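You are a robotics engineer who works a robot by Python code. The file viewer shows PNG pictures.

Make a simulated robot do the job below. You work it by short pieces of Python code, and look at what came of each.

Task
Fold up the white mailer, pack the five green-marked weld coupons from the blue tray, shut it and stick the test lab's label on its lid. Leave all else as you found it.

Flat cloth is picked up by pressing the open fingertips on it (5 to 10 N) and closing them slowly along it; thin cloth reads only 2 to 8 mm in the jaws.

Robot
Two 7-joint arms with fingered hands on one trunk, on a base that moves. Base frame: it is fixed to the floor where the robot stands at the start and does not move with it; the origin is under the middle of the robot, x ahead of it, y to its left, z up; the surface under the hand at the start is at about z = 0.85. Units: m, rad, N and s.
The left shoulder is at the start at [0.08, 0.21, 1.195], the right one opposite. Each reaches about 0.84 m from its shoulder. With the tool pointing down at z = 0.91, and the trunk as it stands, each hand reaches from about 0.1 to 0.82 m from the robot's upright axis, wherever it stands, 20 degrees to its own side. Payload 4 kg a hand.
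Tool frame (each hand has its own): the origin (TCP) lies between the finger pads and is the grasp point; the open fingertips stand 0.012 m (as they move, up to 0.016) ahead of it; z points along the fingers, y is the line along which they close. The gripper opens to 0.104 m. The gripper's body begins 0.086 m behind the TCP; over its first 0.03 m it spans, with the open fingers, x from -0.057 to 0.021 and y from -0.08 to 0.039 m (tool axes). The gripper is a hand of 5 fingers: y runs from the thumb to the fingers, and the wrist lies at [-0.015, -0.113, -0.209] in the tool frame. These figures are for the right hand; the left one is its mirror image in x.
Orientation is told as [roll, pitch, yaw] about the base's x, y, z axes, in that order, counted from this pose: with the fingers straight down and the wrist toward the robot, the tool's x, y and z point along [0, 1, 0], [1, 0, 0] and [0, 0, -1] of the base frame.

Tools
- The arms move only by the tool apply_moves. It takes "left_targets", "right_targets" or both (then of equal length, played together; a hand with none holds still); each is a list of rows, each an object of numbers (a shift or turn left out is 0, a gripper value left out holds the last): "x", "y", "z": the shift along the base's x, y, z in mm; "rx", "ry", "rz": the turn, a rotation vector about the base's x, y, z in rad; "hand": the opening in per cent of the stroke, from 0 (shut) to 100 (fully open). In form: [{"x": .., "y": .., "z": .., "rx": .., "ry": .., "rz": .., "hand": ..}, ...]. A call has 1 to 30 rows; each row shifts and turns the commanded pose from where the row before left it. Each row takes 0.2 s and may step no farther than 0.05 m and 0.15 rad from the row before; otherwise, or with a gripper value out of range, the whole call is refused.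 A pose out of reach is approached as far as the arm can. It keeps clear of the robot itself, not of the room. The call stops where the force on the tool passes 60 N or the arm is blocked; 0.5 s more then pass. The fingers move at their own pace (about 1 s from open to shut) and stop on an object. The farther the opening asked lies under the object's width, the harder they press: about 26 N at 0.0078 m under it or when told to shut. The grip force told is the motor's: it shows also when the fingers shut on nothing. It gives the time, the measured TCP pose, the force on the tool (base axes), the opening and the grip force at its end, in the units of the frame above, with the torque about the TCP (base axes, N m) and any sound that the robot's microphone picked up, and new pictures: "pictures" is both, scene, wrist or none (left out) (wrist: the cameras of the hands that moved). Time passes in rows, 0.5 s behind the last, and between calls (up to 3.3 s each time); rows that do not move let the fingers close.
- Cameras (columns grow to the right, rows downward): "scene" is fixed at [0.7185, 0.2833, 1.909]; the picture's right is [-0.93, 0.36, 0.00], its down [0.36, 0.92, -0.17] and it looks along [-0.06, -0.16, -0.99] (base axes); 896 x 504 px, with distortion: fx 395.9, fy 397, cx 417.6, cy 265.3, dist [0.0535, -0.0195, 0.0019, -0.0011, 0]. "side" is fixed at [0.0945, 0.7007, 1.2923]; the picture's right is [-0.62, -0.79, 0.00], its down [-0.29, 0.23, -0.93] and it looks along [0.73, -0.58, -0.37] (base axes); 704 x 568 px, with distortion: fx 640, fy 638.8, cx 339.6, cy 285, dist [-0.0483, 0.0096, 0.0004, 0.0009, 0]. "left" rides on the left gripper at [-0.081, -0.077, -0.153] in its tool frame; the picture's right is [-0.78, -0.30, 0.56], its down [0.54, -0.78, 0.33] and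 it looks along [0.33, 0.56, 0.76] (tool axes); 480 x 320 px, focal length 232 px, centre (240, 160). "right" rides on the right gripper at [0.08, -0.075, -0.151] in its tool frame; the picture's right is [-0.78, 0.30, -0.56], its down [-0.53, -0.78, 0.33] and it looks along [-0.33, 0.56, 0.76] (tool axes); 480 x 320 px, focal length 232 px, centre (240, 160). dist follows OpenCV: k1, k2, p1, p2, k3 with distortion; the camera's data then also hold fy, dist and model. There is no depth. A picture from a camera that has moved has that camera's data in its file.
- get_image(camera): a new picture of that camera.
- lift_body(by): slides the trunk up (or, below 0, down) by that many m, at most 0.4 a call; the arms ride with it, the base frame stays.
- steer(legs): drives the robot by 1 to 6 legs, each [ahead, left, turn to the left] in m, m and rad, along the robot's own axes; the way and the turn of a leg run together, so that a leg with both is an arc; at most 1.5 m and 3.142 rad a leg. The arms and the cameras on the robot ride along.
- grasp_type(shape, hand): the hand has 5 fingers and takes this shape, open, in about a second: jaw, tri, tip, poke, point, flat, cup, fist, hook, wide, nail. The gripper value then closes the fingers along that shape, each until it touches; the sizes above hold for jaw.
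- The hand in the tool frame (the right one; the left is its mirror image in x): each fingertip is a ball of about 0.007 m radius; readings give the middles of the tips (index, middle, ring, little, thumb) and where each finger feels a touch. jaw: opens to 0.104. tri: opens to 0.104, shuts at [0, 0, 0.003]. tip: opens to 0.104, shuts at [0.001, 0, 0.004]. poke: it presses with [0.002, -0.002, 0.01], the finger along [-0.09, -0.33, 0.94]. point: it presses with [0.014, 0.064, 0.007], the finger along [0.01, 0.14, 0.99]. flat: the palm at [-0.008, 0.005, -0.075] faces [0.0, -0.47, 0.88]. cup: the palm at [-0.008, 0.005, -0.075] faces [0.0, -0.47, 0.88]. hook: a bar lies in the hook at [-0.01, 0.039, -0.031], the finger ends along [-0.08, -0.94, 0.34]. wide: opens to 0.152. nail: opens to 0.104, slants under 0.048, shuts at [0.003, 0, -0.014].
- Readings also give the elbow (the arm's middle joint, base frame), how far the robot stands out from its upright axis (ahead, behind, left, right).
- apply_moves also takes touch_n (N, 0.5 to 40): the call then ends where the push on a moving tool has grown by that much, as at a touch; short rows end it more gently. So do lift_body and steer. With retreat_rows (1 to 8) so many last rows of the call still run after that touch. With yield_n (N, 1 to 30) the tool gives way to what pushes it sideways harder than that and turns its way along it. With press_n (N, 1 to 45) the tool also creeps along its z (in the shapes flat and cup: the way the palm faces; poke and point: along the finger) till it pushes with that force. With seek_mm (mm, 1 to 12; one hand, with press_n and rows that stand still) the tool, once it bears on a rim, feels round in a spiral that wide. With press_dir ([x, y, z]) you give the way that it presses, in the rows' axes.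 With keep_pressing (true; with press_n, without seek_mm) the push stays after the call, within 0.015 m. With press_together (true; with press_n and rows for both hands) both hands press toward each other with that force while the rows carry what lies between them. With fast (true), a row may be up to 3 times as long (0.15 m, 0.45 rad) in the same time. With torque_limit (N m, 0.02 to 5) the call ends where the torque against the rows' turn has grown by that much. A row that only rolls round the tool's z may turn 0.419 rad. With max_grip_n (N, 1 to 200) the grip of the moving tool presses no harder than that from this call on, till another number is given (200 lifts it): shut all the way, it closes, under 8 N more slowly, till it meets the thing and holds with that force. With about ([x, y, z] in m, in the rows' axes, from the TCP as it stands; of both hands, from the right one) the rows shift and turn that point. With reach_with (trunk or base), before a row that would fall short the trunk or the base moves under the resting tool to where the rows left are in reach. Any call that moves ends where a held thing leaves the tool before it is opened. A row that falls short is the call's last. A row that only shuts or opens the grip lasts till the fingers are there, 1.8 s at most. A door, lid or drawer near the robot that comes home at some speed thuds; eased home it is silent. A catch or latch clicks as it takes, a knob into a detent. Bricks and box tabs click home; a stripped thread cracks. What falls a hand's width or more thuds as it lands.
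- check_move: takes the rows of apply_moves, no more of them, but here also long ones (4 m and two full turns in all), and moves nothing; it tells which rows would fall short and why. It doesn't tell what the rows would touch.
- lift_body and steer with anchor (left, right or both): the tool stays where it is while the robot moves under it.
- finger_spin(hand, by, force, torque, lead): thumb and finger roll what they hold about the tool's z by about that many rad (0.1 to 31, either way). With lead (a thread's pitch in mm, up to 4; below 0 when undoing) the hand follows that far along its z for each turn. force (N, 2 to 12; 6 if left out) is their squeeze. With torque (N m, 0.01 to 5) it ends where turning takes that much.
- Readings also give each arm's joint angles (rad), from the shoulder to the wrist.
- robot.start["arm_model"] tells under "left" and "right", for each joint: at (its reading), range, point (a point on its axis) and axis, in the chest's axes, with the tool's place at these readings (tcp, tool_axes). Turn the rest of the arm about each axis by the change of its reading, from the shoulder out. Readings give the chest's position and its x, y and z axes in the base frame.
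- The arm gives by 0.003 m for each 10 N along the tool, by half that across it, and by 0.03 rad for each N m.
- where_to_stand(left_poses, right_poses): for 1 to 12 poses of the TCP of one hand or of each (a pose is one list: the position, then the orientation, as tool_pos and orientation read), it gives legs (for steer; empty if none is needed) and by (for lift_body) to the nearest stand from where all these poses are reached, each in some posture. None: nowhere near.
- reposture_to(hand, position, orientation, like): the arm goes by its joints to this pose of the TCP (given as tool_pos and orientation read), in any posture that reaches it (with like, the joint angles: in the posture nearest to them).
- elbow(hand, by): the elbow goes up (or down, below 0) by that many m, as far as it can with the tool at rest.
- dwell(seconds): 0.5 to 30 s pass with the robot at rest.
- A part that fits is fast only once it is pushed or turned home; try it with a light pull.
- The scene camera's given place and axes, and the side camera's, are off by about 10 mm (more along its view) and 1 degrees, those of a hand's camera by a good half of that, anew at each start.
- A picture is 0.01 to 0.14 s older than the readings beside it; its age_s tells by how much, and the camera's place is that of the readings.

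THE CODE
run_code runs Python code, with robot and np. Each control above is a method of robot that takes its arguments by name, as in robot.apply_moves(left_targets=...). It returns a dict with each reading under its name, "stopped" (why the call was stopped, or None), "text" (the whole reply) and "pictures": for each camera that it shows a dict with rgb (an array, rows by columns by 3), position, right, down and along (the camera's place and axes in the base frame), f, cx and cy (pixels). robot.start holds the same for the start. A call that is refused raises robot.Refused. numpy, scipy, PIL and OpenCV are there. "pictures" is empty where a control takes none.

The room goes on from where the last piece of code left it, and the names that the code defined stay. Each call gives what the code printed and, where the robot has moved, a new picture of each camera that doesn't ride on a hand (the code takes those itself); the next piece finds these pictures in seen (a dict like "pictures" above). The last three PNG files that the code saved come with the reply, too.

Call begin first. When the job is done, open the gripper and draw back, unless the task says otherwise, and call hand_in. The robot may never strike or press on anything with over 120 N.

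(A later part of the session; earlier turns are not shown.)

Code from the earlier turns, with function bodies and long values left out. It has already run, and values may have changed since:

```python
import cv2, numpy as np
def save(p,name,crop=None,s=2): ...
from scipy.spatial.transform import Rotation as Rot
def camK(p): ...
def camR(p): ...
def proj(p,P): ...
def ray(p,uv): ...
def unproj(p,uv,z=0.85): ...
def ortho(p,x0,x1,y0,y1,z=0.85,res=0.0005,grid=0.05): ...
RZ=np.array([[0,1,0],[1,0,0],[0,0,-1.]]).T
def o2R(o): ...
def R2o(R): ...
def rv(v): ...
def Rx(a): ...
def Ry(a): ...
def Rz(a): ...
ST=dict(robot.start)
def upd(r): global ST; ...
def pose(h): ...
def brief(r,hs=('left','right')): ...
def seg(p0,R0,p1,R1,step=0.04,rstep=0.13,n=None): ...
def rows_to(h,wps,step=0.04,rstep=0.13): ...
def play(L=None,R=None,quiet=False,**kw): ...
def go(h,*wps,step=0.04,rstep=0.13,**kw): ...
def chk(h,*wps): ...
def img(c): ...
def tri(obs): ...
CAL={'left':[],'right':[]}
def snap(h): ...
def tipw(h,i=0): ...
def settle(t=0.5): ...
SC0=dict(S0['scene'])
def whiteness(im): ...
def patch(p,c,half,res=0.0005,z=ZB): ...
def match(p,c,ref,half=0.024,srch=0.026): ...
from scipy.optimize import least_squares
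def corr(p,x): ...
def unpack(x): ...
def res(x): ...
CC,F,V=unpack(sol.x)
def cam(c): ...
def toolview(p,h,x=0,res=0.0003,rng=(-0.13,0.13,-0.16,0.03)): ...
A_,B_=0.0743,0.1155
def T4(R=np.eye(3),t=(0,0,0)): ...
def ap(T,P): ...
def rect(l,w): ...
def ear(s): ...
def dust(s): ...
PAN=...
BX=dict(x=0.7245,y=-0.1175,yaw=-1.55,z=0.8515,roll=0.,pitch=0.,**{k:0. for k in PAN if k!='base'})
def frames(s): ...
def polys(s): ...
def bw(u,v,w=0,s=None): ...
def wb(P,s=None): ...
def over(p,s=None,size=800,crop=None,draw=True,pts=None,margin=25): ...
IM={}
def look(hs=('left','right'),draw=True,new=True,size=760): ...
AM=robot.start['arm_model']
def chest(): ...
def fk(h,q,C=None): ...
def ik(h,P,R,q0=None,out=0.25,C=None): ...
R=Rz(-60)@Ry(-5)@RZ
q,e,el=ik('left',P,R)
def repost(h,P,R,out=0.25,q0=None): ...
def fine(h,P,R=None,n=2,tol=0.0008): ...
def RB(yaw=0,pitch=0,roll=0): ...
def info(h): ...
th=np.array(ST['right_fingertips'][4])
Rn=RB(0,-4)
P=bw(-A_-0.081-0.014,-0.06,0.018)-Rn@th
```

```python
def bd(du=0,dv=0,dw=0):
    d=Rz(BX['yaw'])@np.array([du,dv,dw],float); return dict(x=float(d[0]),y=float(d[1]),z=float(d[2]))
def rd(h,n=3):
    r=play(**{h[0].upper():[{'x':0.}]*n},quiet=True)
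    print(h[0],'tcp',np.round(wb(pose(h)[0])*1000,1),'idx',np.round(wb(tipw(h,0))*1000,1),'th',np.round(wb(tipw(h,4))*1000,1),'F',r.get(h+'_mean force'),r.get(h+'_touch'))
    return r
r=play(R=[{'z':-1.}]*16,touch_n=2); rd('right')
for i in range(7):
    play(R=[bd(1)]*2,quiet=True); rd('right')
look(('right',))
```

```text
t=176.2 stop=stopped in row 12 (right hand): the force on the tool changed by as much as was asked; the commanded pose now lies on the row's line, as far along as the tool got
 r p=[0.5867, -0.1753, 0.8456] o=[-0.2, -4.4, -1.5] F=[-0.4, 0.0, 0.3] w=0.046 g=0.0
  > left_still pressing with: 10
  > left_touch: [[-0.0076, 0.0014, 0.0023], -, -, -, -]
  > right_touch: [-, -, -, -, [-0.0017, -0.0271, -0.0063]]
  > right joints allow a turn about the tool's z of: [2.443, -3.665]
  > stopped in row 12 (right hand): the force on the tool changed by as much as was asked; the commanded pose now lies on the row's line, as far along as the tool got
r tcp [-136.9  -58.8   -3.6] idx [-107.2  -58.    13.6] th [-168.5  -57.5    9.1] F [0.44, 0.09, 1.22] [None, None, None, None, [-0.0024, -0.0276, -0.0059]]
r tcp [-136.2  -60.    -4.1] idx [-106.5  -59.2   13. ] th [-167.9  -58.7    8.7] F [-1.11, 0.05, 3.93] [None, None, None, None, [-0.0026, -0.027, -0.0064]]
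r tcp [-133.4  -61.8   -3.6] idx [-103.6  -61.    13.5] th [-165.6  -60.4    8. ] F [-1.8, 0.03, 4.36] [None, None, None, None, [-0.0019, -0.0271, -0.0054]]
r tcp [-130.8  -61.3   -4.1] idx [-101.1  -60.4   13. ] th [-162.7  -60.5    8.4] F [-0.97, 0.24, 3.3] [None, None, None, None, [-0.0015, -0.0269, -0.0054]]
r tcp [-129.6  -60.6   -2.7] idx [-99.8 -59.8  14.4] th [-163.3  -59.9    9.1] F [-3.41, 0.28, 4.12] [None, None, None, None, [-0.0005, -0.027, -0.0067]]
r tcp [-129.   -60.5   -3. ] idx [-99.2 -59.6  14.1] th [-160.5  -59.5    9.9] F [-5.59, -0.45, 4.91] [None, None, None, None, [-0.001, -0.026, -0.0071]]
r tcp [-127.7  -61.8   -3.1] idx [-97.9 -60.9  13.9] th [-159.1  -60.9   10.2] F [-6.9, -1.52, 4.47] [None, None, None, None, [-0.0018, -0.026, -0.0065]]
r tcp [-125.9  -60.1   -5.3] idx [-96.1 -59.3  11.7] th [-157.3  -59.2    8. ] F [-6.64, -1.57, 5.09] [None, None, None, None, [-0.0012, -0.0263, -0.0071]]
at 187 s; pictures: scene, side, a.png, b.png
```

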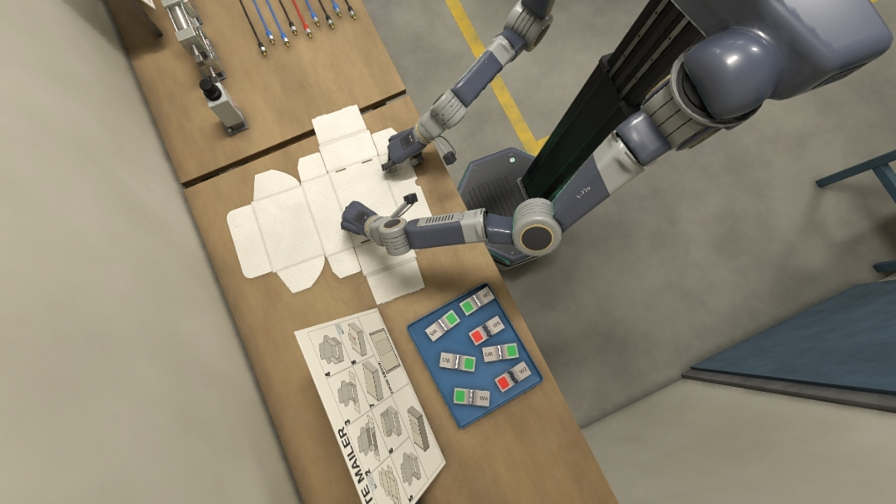

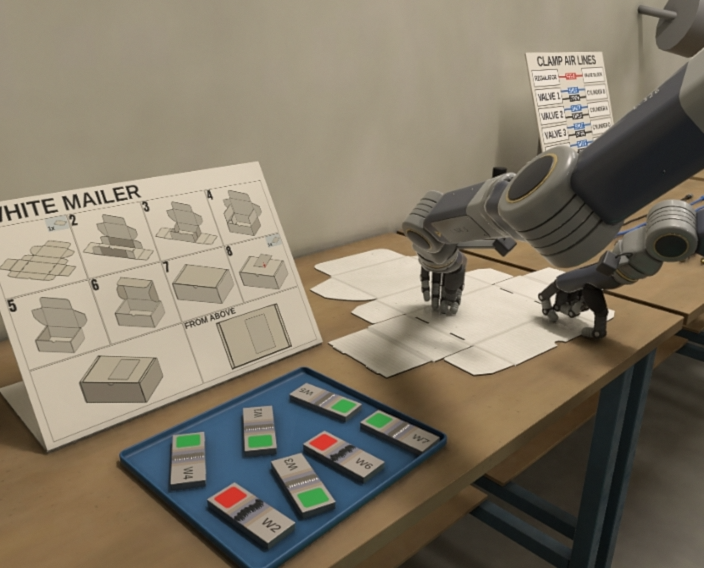

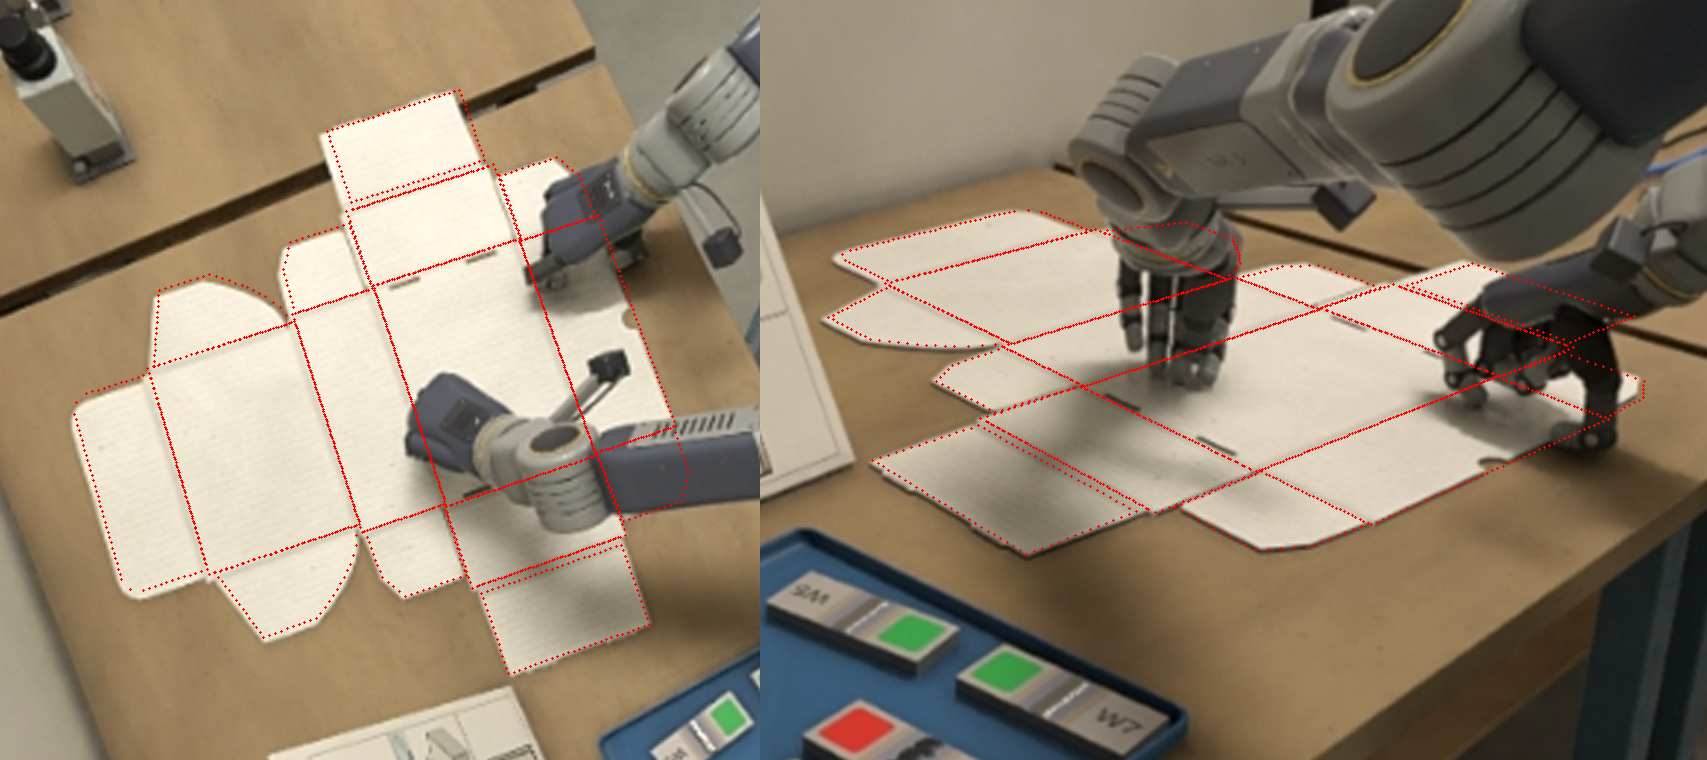

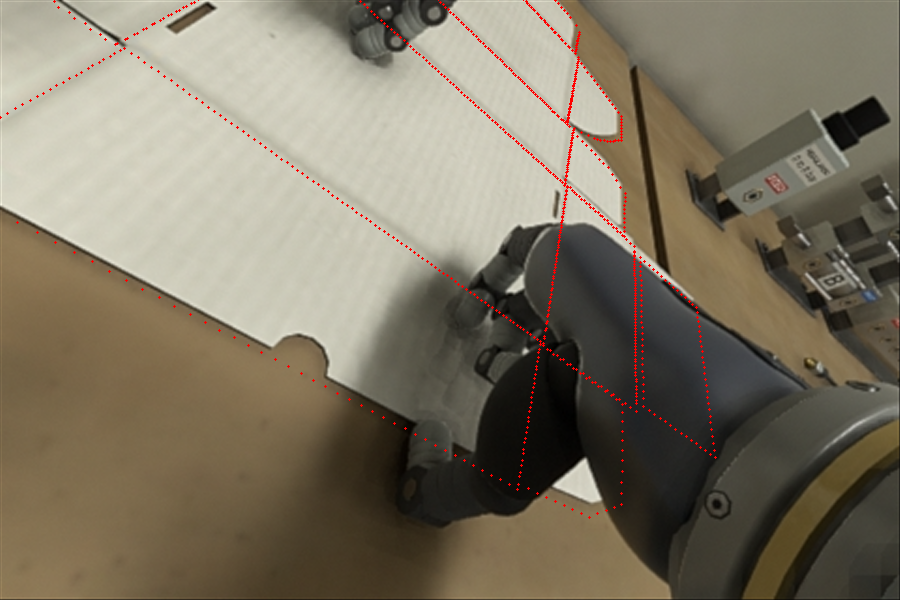

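```python
play(R=[bd(0.1,0,1.5)]*4,quiet=True); rd('right')
play(R=[bd(0.3,0,1.5)]*4,quiet=True); rd('right')
play(R=[bd(0.5,0,1.5)]*4,quiet=True); rd('right')
look(('right',))
```

```text
r tcp [-124.5  -60.    -0.7] idx [-94.8 -59.2  16.4] th [-156.5  -58.3   11.8] F [-2.64, 0.22, -0.84] [None, None, None, None, [-0.0016, -0.0259, -0.006]]
r tcp [-121.5  -60.4    6.1] idx [-91.8 -59.5  23.3] th [-153.5  -58.8   18.5] F [-0.21, 0.13, -0.11] None
r tcp [-118.8  -60.9   11. ] idx [-89.1 -60.   28.2] th [-150.8  -59.3   23.4] F [-0.17, 0.13, 0.02] None
at 193 s; pictures: scene, side, a.png, b.png
```

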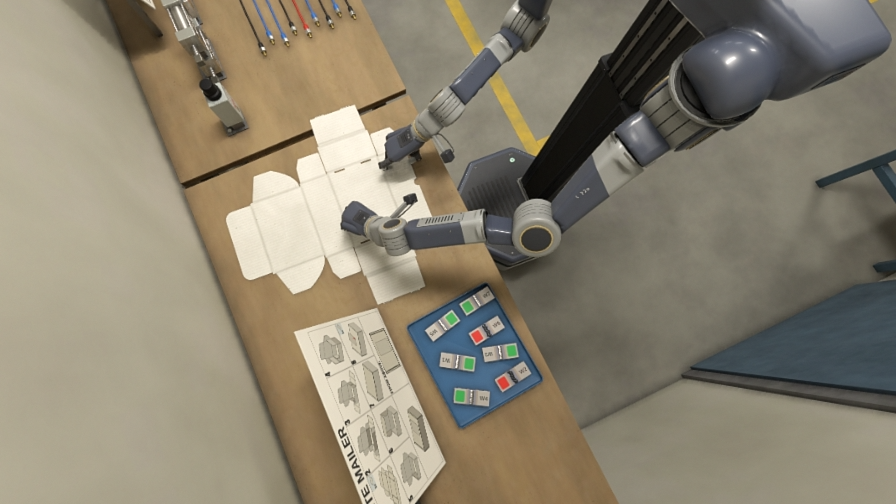

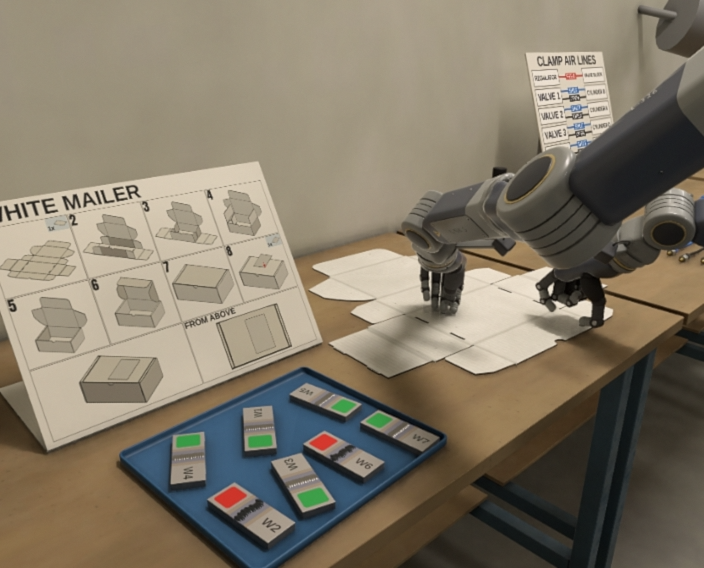

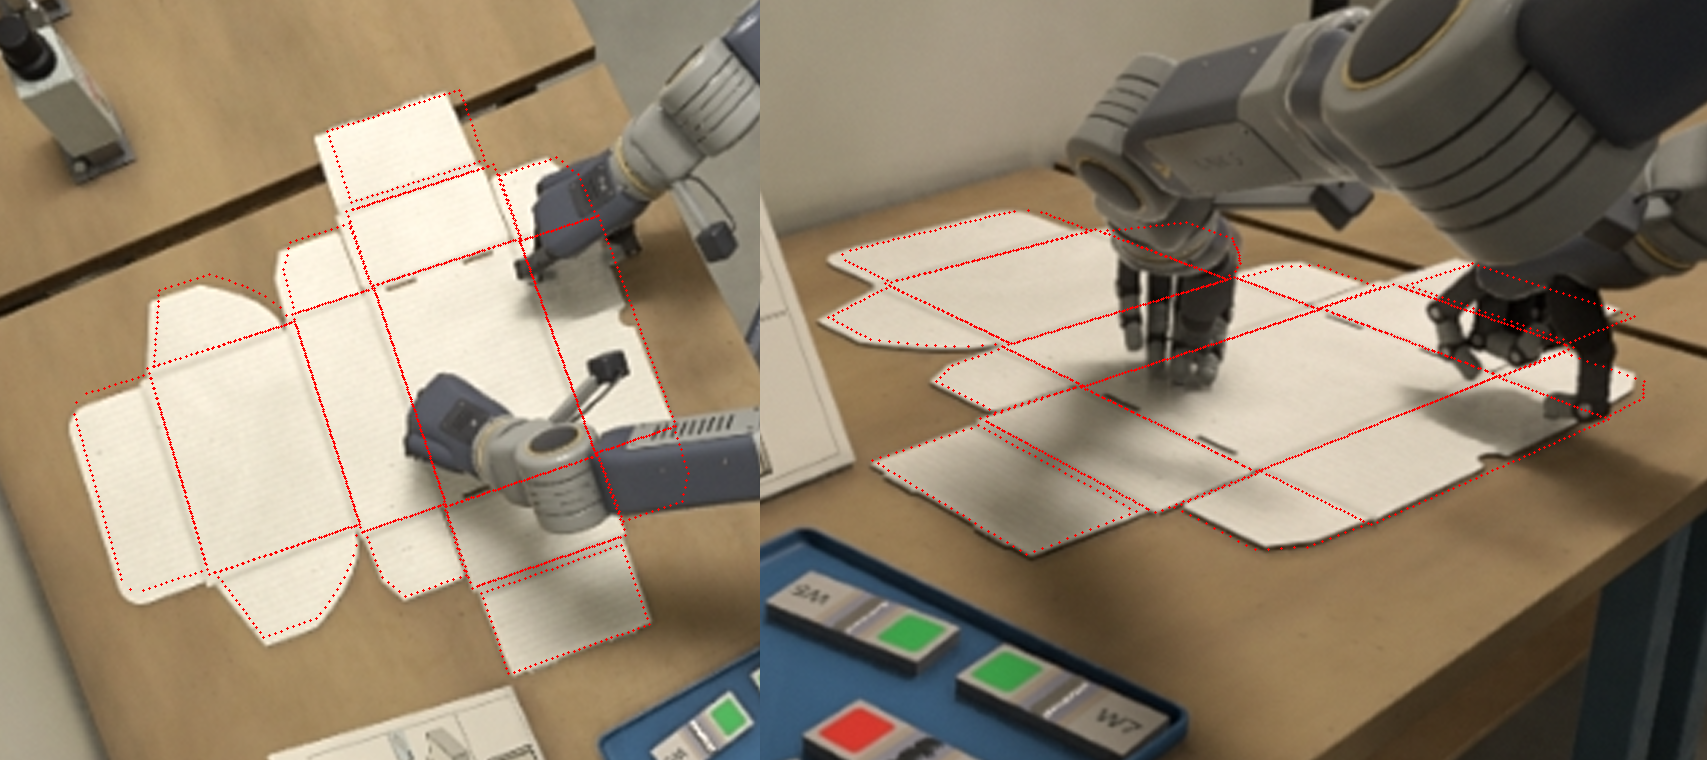

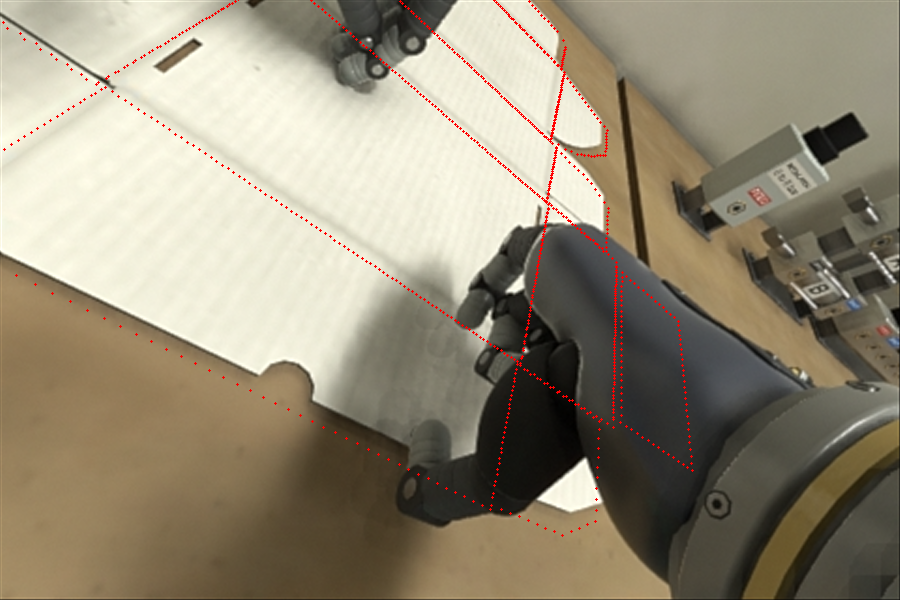

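```python
def classify(p):
    a=cv2.GaussianBlur(p['rgb'],(0,0),0.6).astype(np.float32); R,G,B=a[...,0],a[...,1],a[...,2]
    sat=(R-B)/(R+5)
    white=np.clip((0.33-sat)/0.14,0,1)*np.clip((G-135)/30,0,1)
    table=np.clip((sat-0.19)/0.14,0,1)*np.clip((R-50)/20,0,1)
    return white,table
def edge_samples(s,ds=0.006):
    Fm=frames(s); out=[]
    for k in PAN:
        Q=np.array(PAN[k][3]); 
        for a,b in zip(Q,np.roll(Q,-1,0)):
            m=max(1,int(np.linalg.norm(a-b)/ds))
            for t in (np.arange(m)+0.5)/m:
                out.append((k,np.r_[a+(b-a)*t,0],np.r_[(b-a)/np.linalg.norm(b-a),0]))
    return out
ES=edge_samples(BX); EK=np.array([e[0] for e in ES]); EP=np.array([e[1] for e in ES]); ED=np.array([e[2] for e in ES])
def epts(s):
    Fm=frames(s); P=np.zeros_like(EP); D=np.zeros_like(EP)
    for k in PAN:
        m=EK==k; P[m]=ap(Fm[k],EP[m]); D[m]=ED[m]@Fm[k][:3,:3].T
    return P,D
def samp(a,uv): return cv2.remap(a,uv[...,0].astype(np.float32),uv[...,1].astype(np.float32),cv2.INTER_LINEAR,borderValue=0)
def fit(keys,cs=None,rng=(8,5,3,2),s=None,quiet=False):
    s=dict(s or BX); cs=cs or list(IM); cl={c:classify(IM[c]) for c in cs}
    sc=np.array([0.001 if k in 'xyz' else 1. for k in keys])
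    for r_ in rng:
        P,D=epts(s); obs=[]
        for c in cs:
            p=IM[c]; Hh,W=p['rgb'].shape[:2]; mask=np.zeros((Hh*2,W*2),np.uint8)
            for Q in polys(s).values():
                Qd=np.vstack([a+(b-a)*np.linspace(0,1,4)[:,None] for a,b in zip(Q,np.roll(Q,-1,0))]); uv=proj(p,Qd)
                if (uv>-9000).all(): cv2.fillPoly(mask,[np.round(uv*2+0.5).astype(np.int32)],1)
            uv=proj(p,P); t=proj(p,P+D*0.002)-uv; t/=np.linalg.norm(t,axis=1,keepdims=True)+1e-9; n=np.c_[-t[:,1],t[:,0]]
            mf=mask.astype(np.float32)
            a=samp(mf,((uv+n*2.5)*2+0.5)[None])[0]; b=samp(mf,((uv-n*2.5)*2+0.5)[None])[0]
            sil=(abs(a-b)>0.8)&(uv[:,0]>3)&(uv[:,1]>3)&(uv[:,0]<W-3)&(uv[:,1]<Hh-3); n[a>b]*=-1
            rr=r_*(2 if W==480 else 1); o=np.arange(-rr,rr+0.01,0.25)
            q=uv[:,None]+n[:,None]*o[None,:,None]; w,tb=cl[c]
            g=np.minimum(samp(w,q-n[:,None]*1.5),samp(tb,q+n[:,None]*2))*(samp(w,q-n[:,None]*0.7)-samp(w,q+n[:,None]*0.7))
            j=g.argmax(1); ok=sil&(g.max(1)>0.2)
            obs.append((p,ok,q[np.arange(len(j)),j][ok],n[ok],0.5 if W==480 else 1.))
        x0=np.array([s[k] for k in keys])
        def f(x):
            s2=dict(s); s2.update(zip(keys,x0+x*sc)); P,_=epts(s2)
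            return np.concatenate([((proj(p,P[ok])-q)*n).sum(1)*wt for p,ok,q,n,wt in obs if ok.any()]+[x*0.03])
        so=least_squares(f,np.zeros(len(keys)),loss='soft_l1',f_scale=0.7,diff_step=None,x_scale=1.0,max_nfev=15)
        s.update({k:float(v) for k,v in zip(keys,x0+so.x*sc)})
    if not quiet: print({k:round(s[k],4 if k in 'xyz' else 1) for k in keys},'n',[int(o[1].sum()) for o in obs],'med',round(float(np.median(abs(so.fun))),2))
    return s
IM['left']=cam('left')
BX=fit(['x','y','yaw','F','eFL','L','R','B'])
look(new=False)
```

```text
{'x': 0.7307, 'y': -0.1176, 'yaw': 0.2, 'F': 0.4, 'eFL': 1.1, 'L': -0.1, 'R': 0.9, 'B': -0.0} n [292, 247, 71, 97] med 0.25
at 193 s; pictures: a.png, b.png
```

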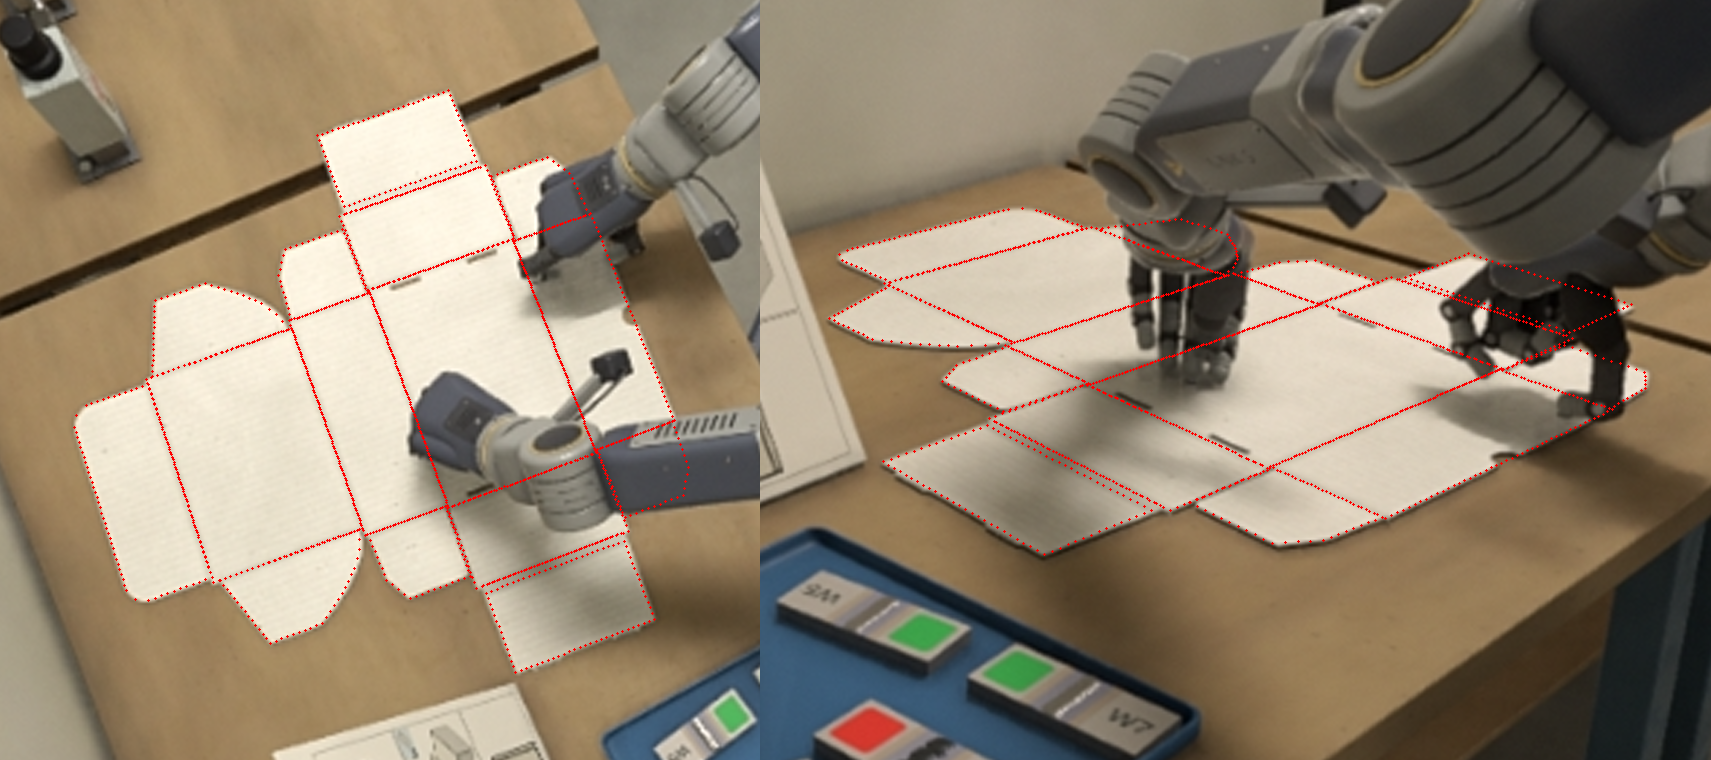

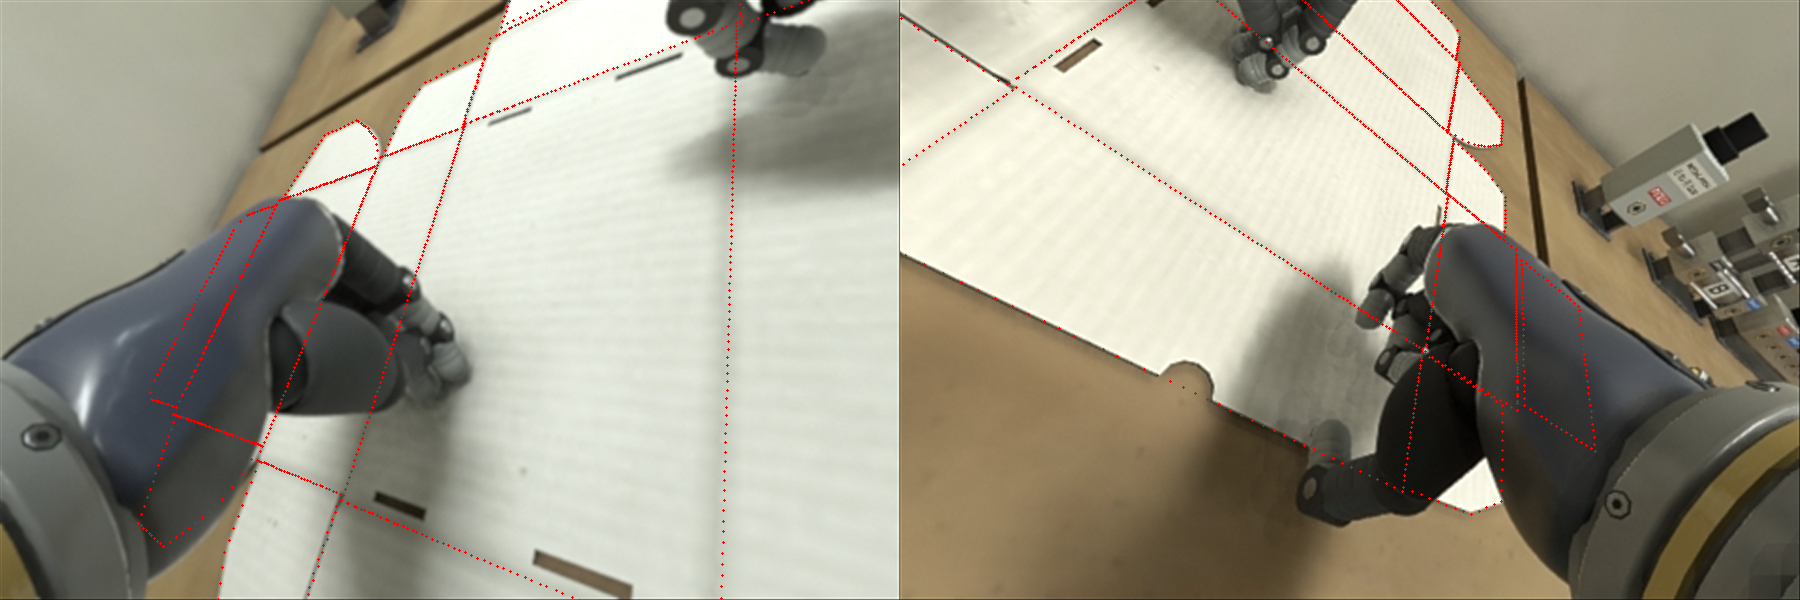

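```python
for k in ('F','eFL','L','R','B'): BX[k]=0.
r=play(L=[{'z':0.}]*8,press_n=25,keep_pressing=True)
Rn=RB(0,-2); th=np.array(ST['right_fingertips'][4])
P=bw(-A_-0.081-0.011,-0.04,0.016)-Rn@th
go('right',(P+[0,0,0.005],Rn),(P,Rn),quiet=True); fine('right',P,Rn)
r=play(R=[{'z':-1.}]*16,touch_n=1.5,quiet=True); rd('right')
U=(Rz(BX['yaw'])@[1,0,0]).tolist()
r=play(R=[{'x':0.}]*8,press_n=7,press_dir=U); rd('right')
r=play(R=[{'z':1.}]*10,press_n=7,press_dir=U); rd('right')
look(('right',))
```

```text
t=195.0 stop=None
 l p=[0.7606, -0.0682, 0.8607] o=[-0.2, -8.7, -56.3] F=[-1.4, 1.1, 26.2] w=0.0 g=26.2
  > left_mean force: [-1.21, 1.08, 22.65]
  > left_still pressing with: 25
  > left_touch: [[-0.0082, -0.0033, 0.0034], -, [0.0279, 0.0016, 0.0071], -, -]
  > right_mean force: [0.42, 0.04, -0.12]
  > left joints allow a turn about the tool's z of: [0.175, -0.175]
t=198.9 stop=stopped in row 10 (right hand): the force on the tool changed by as much as was asked; the commanded pose now lies on the row's line, as far along as the tool got
 r p=[0.5958, -0.159, 0.8452] o=[0.1, -1.9, 0.0] F=[-0.1, 1.0, 0.0] w=0.0468 g=0.2
  > left_still pressing with: 25
  > left_touch: [[-0.0081, -0.0029, 0.003], -, [0.0279, 0.0005, 0.0069], -, -]
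  > right joints allow a turn about the tool's z of: [2.443, -3.491]
  > stopped in row 10 (right hand): the force on the tool changed by as much as was asked; the commanded pose now lies on the row's line, as far along as the tool got
r tcp [-133.8  -42.    -4. ] idx [-103.4  -41.    10.7] th [-165.2  -40.3    9.8] F [-0.12, -0.07, -0.03] None
t=202.1 stop=None
 r p=[0.6001, -0.1599, 0.8467] o=[0.2, -1.8, 0.0] F=[-7.6, -1.5, 4.0] w=0.0479 g=0.1
  > left_mean force: [0.15, 0.71, 23.85]
  > left_still pressing with: 25
  > left_touch: [[-0.0083, -0.0025, 0.0027], -, [0.0272, 0.0009, 0.0076], -, -]
  > right_mean force: [-4.97, -0.8, 2.25]
  > right_touch: [[0.0053, 0.0267, -0.0063], -, -, -, [-0.0022, -0.0272, -0.0059]]
  > right joints allow a turn about the tool's z of: [2.443, -3.142]
r tcp [-131.1  -41.9   -3.2] idx [-100.7  -41.    11.5] th [-163.6  -40.6   10.1] F [-7.94, -1.58, 3.31] [[0.0037, 0.0283, -0.0059], None, None, None, [-0.0019, -0.027, -0.0054]]
t=205.3 stop=None
 r p=[0.6015, -0.1589, 0.8548] o=[0.1, -1.8, 0.0] F=[-4.4, 0.0, -0.1] w=0.0476 g=0.1
  > left_still pressing with: 25
  > left_touch: [[-0.008, -0.0024, 0.0023], -, [0.0279, 0.0014, 0.0069], -, -]
  > right_touch: [-, -, -, -, [-0.002, -0.0263, -0.0067]]
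  > right joints allow a turn about the tool's z of: [2.443, -3.316]
r tcp [-129.4  -40.9    4.8] idx [-100.2  -40.8   18.7] th [-160.6  -39.7   19.4] F [-4.08, -0.28, -0.63] [None, None, None, None, [-0.0023, -0.0261, -0.0059]]
at 206 s; pictures: scene, side, a.png, b.png
```

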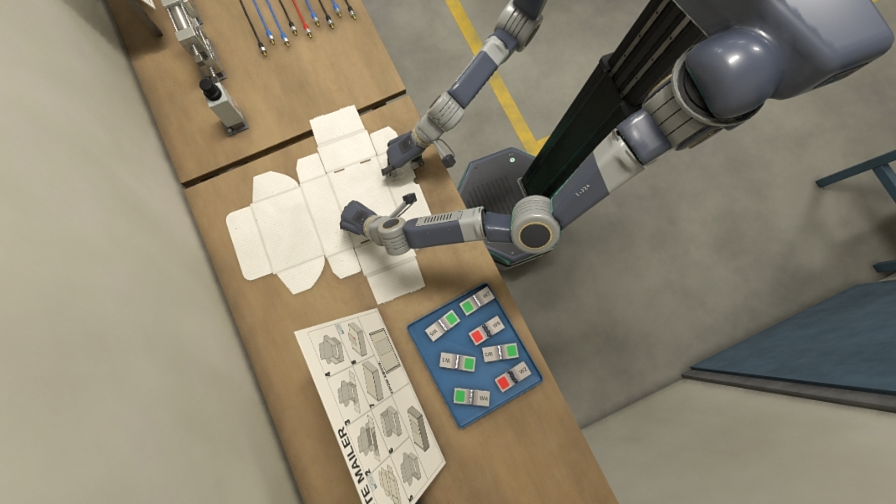

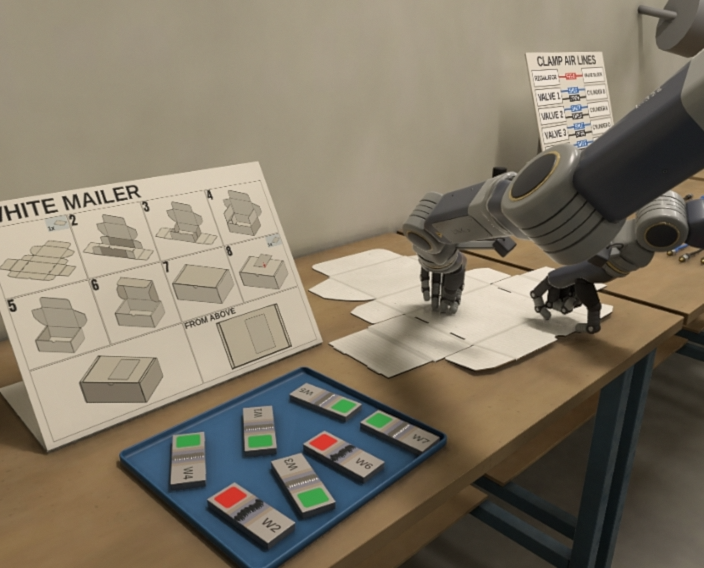

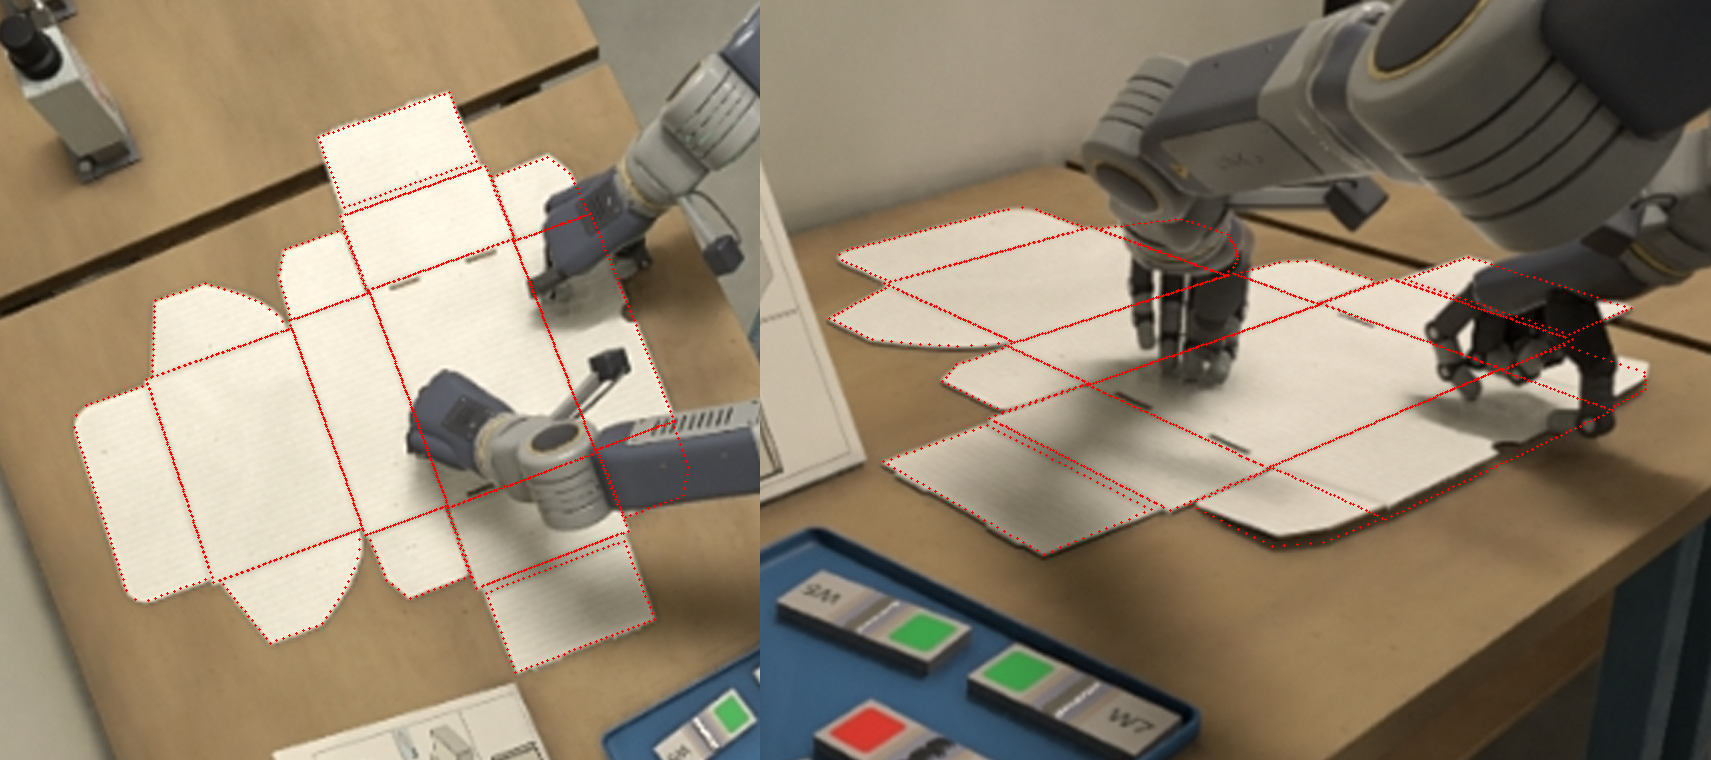

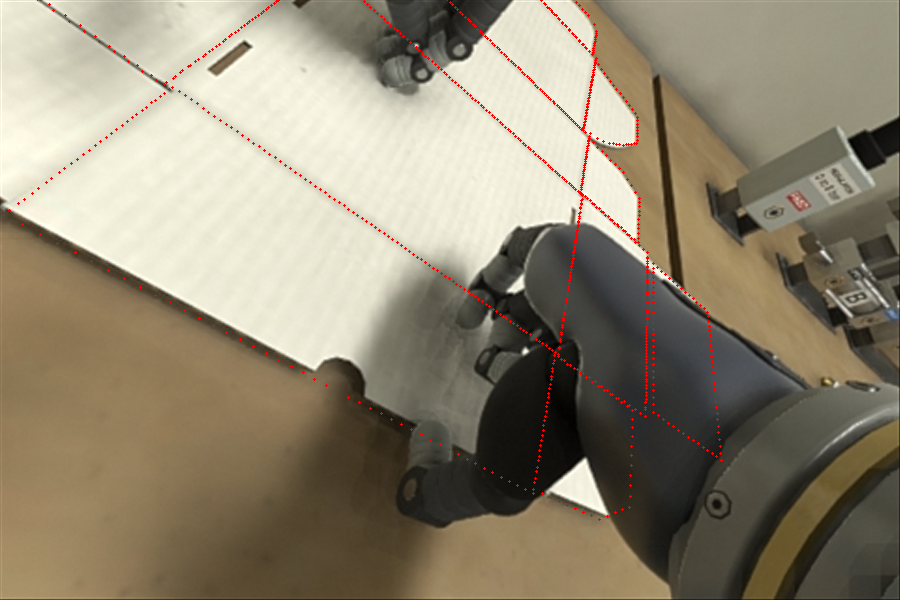

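```python
def arc_press(h,hp,out,ang0,angs,rad,fn=7,dstep=2.0,verbose=True):
    # out: horizontal unit vector from the hinge to the edge when flat
    out=np.array(out,float); up=np.array([0,0,1.]); a0=ang0
    e=lambda a: out*np.cos(np.radians(a))+up*np.sin(np.radians(a))
    for a1 in angs:
        n=max(2,int(np.ceil(abs(a1-a0)*np.pi/180*rad*1000/dstep))); aa=np.linspace(a0,a1,n+1)
        rows=[dict(zip('xyz',map(float,(e(b)-e(a))*rad*1000))) for a,b in zip(aa[:-1],aa[1:])]
        r=play(**{h[0].upper():rows},press_n=fn,press_dir=(-e((a0+a1)/2)).tolist(),quiet=True); a0=a1
        Fv=np.array(r[h+'_contact_force']); tc=r.get(h+'_touch')
        p,R=pose(h); q=None
        if tc:
            q=[t for t in tc if t is not None]
        if q:
            w=p+R@np.array(q[-1])-hp; x,z=w@out,w[2]
            print(a1,'ang %.1f rad %.4f'%(np.degrees(np.arctan2(z,x)),np.hypot(x,z)),'Fr %.1f Ft %.1f'%(Fv@e(a1),Fv@e(a1+90)),tc)
        else:
            print(a1,'no touch',Fv)
            if np.linalg.norm(Fv)<2: return False
    return True
arc_press('right',bw(-A_,0,0.001),-np.array(U),6,[14,22,30,38,46,54],0.081)
BX['F']=54.
look(('right','left'))
```

```text
14 no touch [-0.3 -1.2 -1. ]
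at 208 s; pictures: scene, side, a.png, b.png
```

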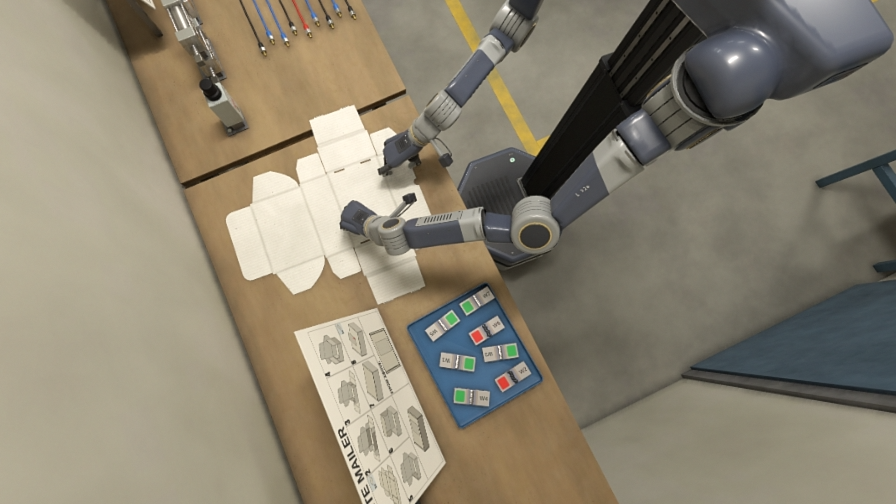

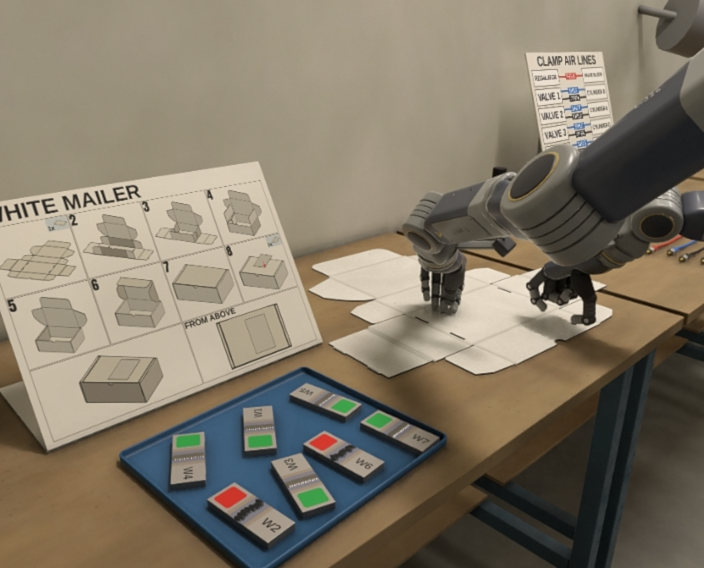

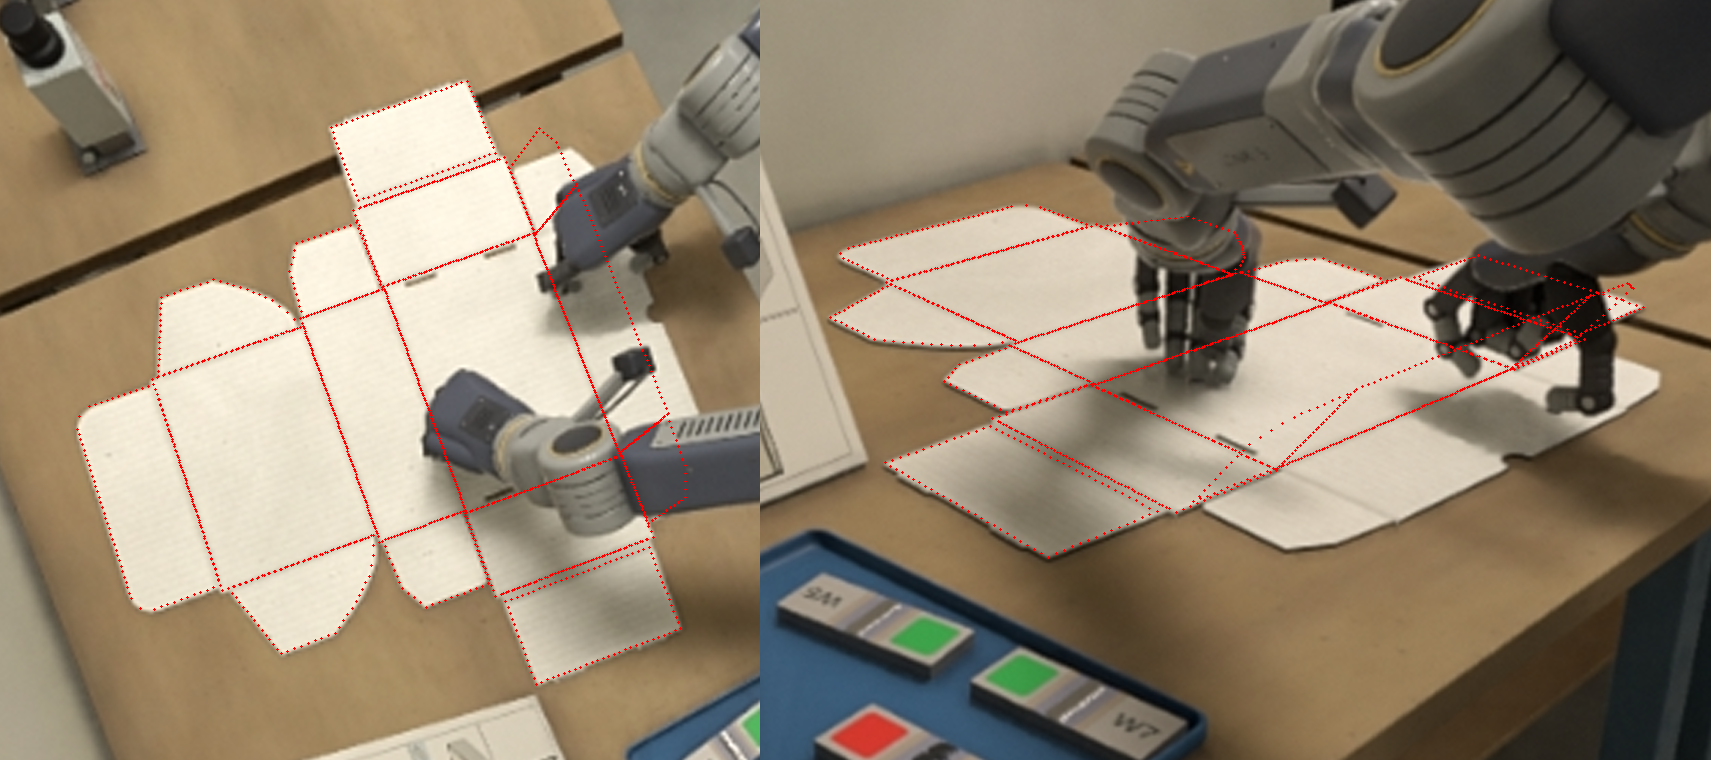

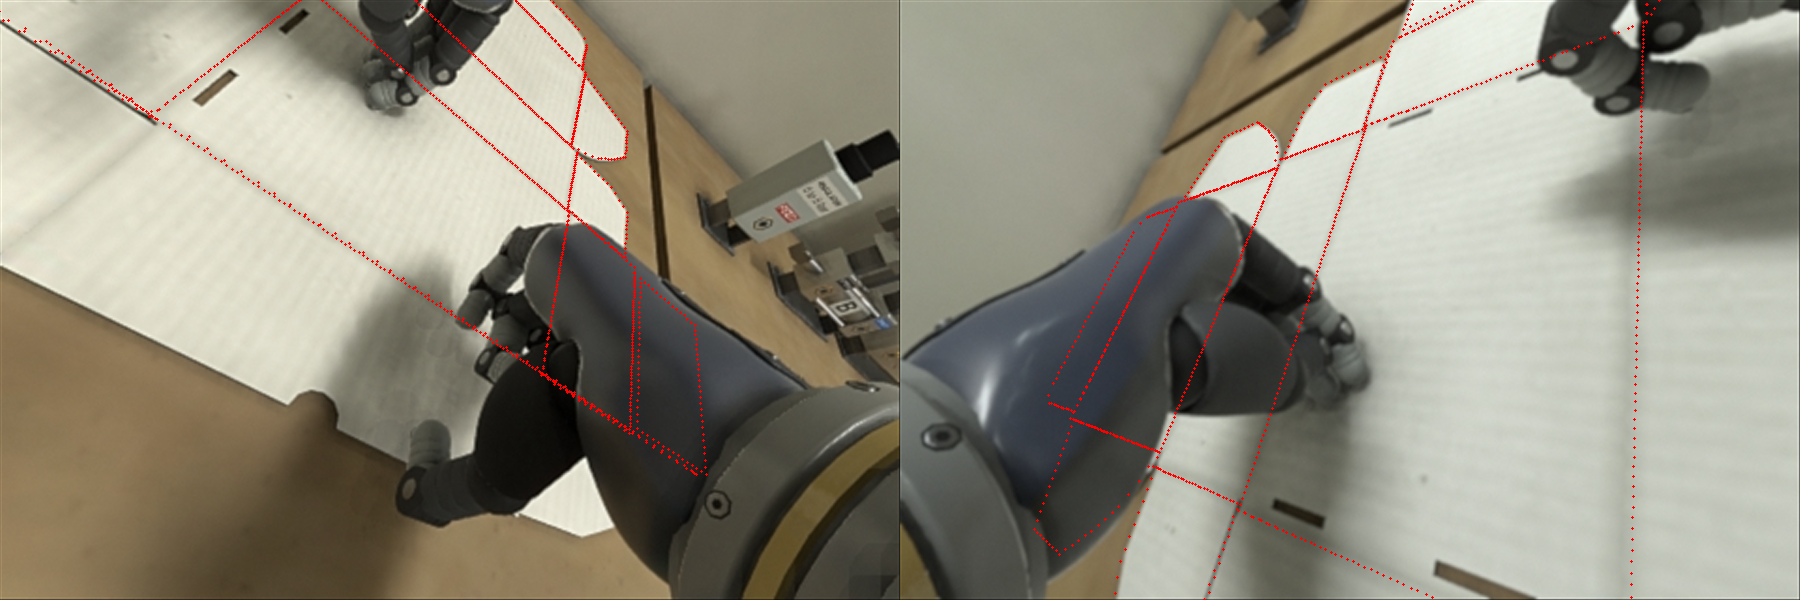

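```python
BX['F']=0.
play(L=[{'z':10}]*3+[{'z':25}]*3,R=[{'z':10}]*3+[{'z':25}]*3,quiet=True)
go('right',([0.55,-0.35,1.05],RB(15,-10)),quiet=True)
go('left',([0.6,0.1,1.08],RB(-30,-10)),quiet=True)
settle(); look(); BX=fit(['x','y','yaw','F'])
save(ortho(corr(SC0,CC['scene']),0.35,1.2,-0.95,0.65,res=0.001,grid=0.05),'a.png',None,1)
save(ortho(corr(CAL['right'][3],CC['right']),0.35,1.2,-0.95,0.65,res=0.001,grid=0.05),'b.png',None,1)
```

```text
{'x': 0.7305, 'y': -0.1171, 'yaw': 0.4, 'F': 0.2} n [336, 308, 302, 268] med 0.49
at 214 s; pictures: scene, side, a.png, b.png
```

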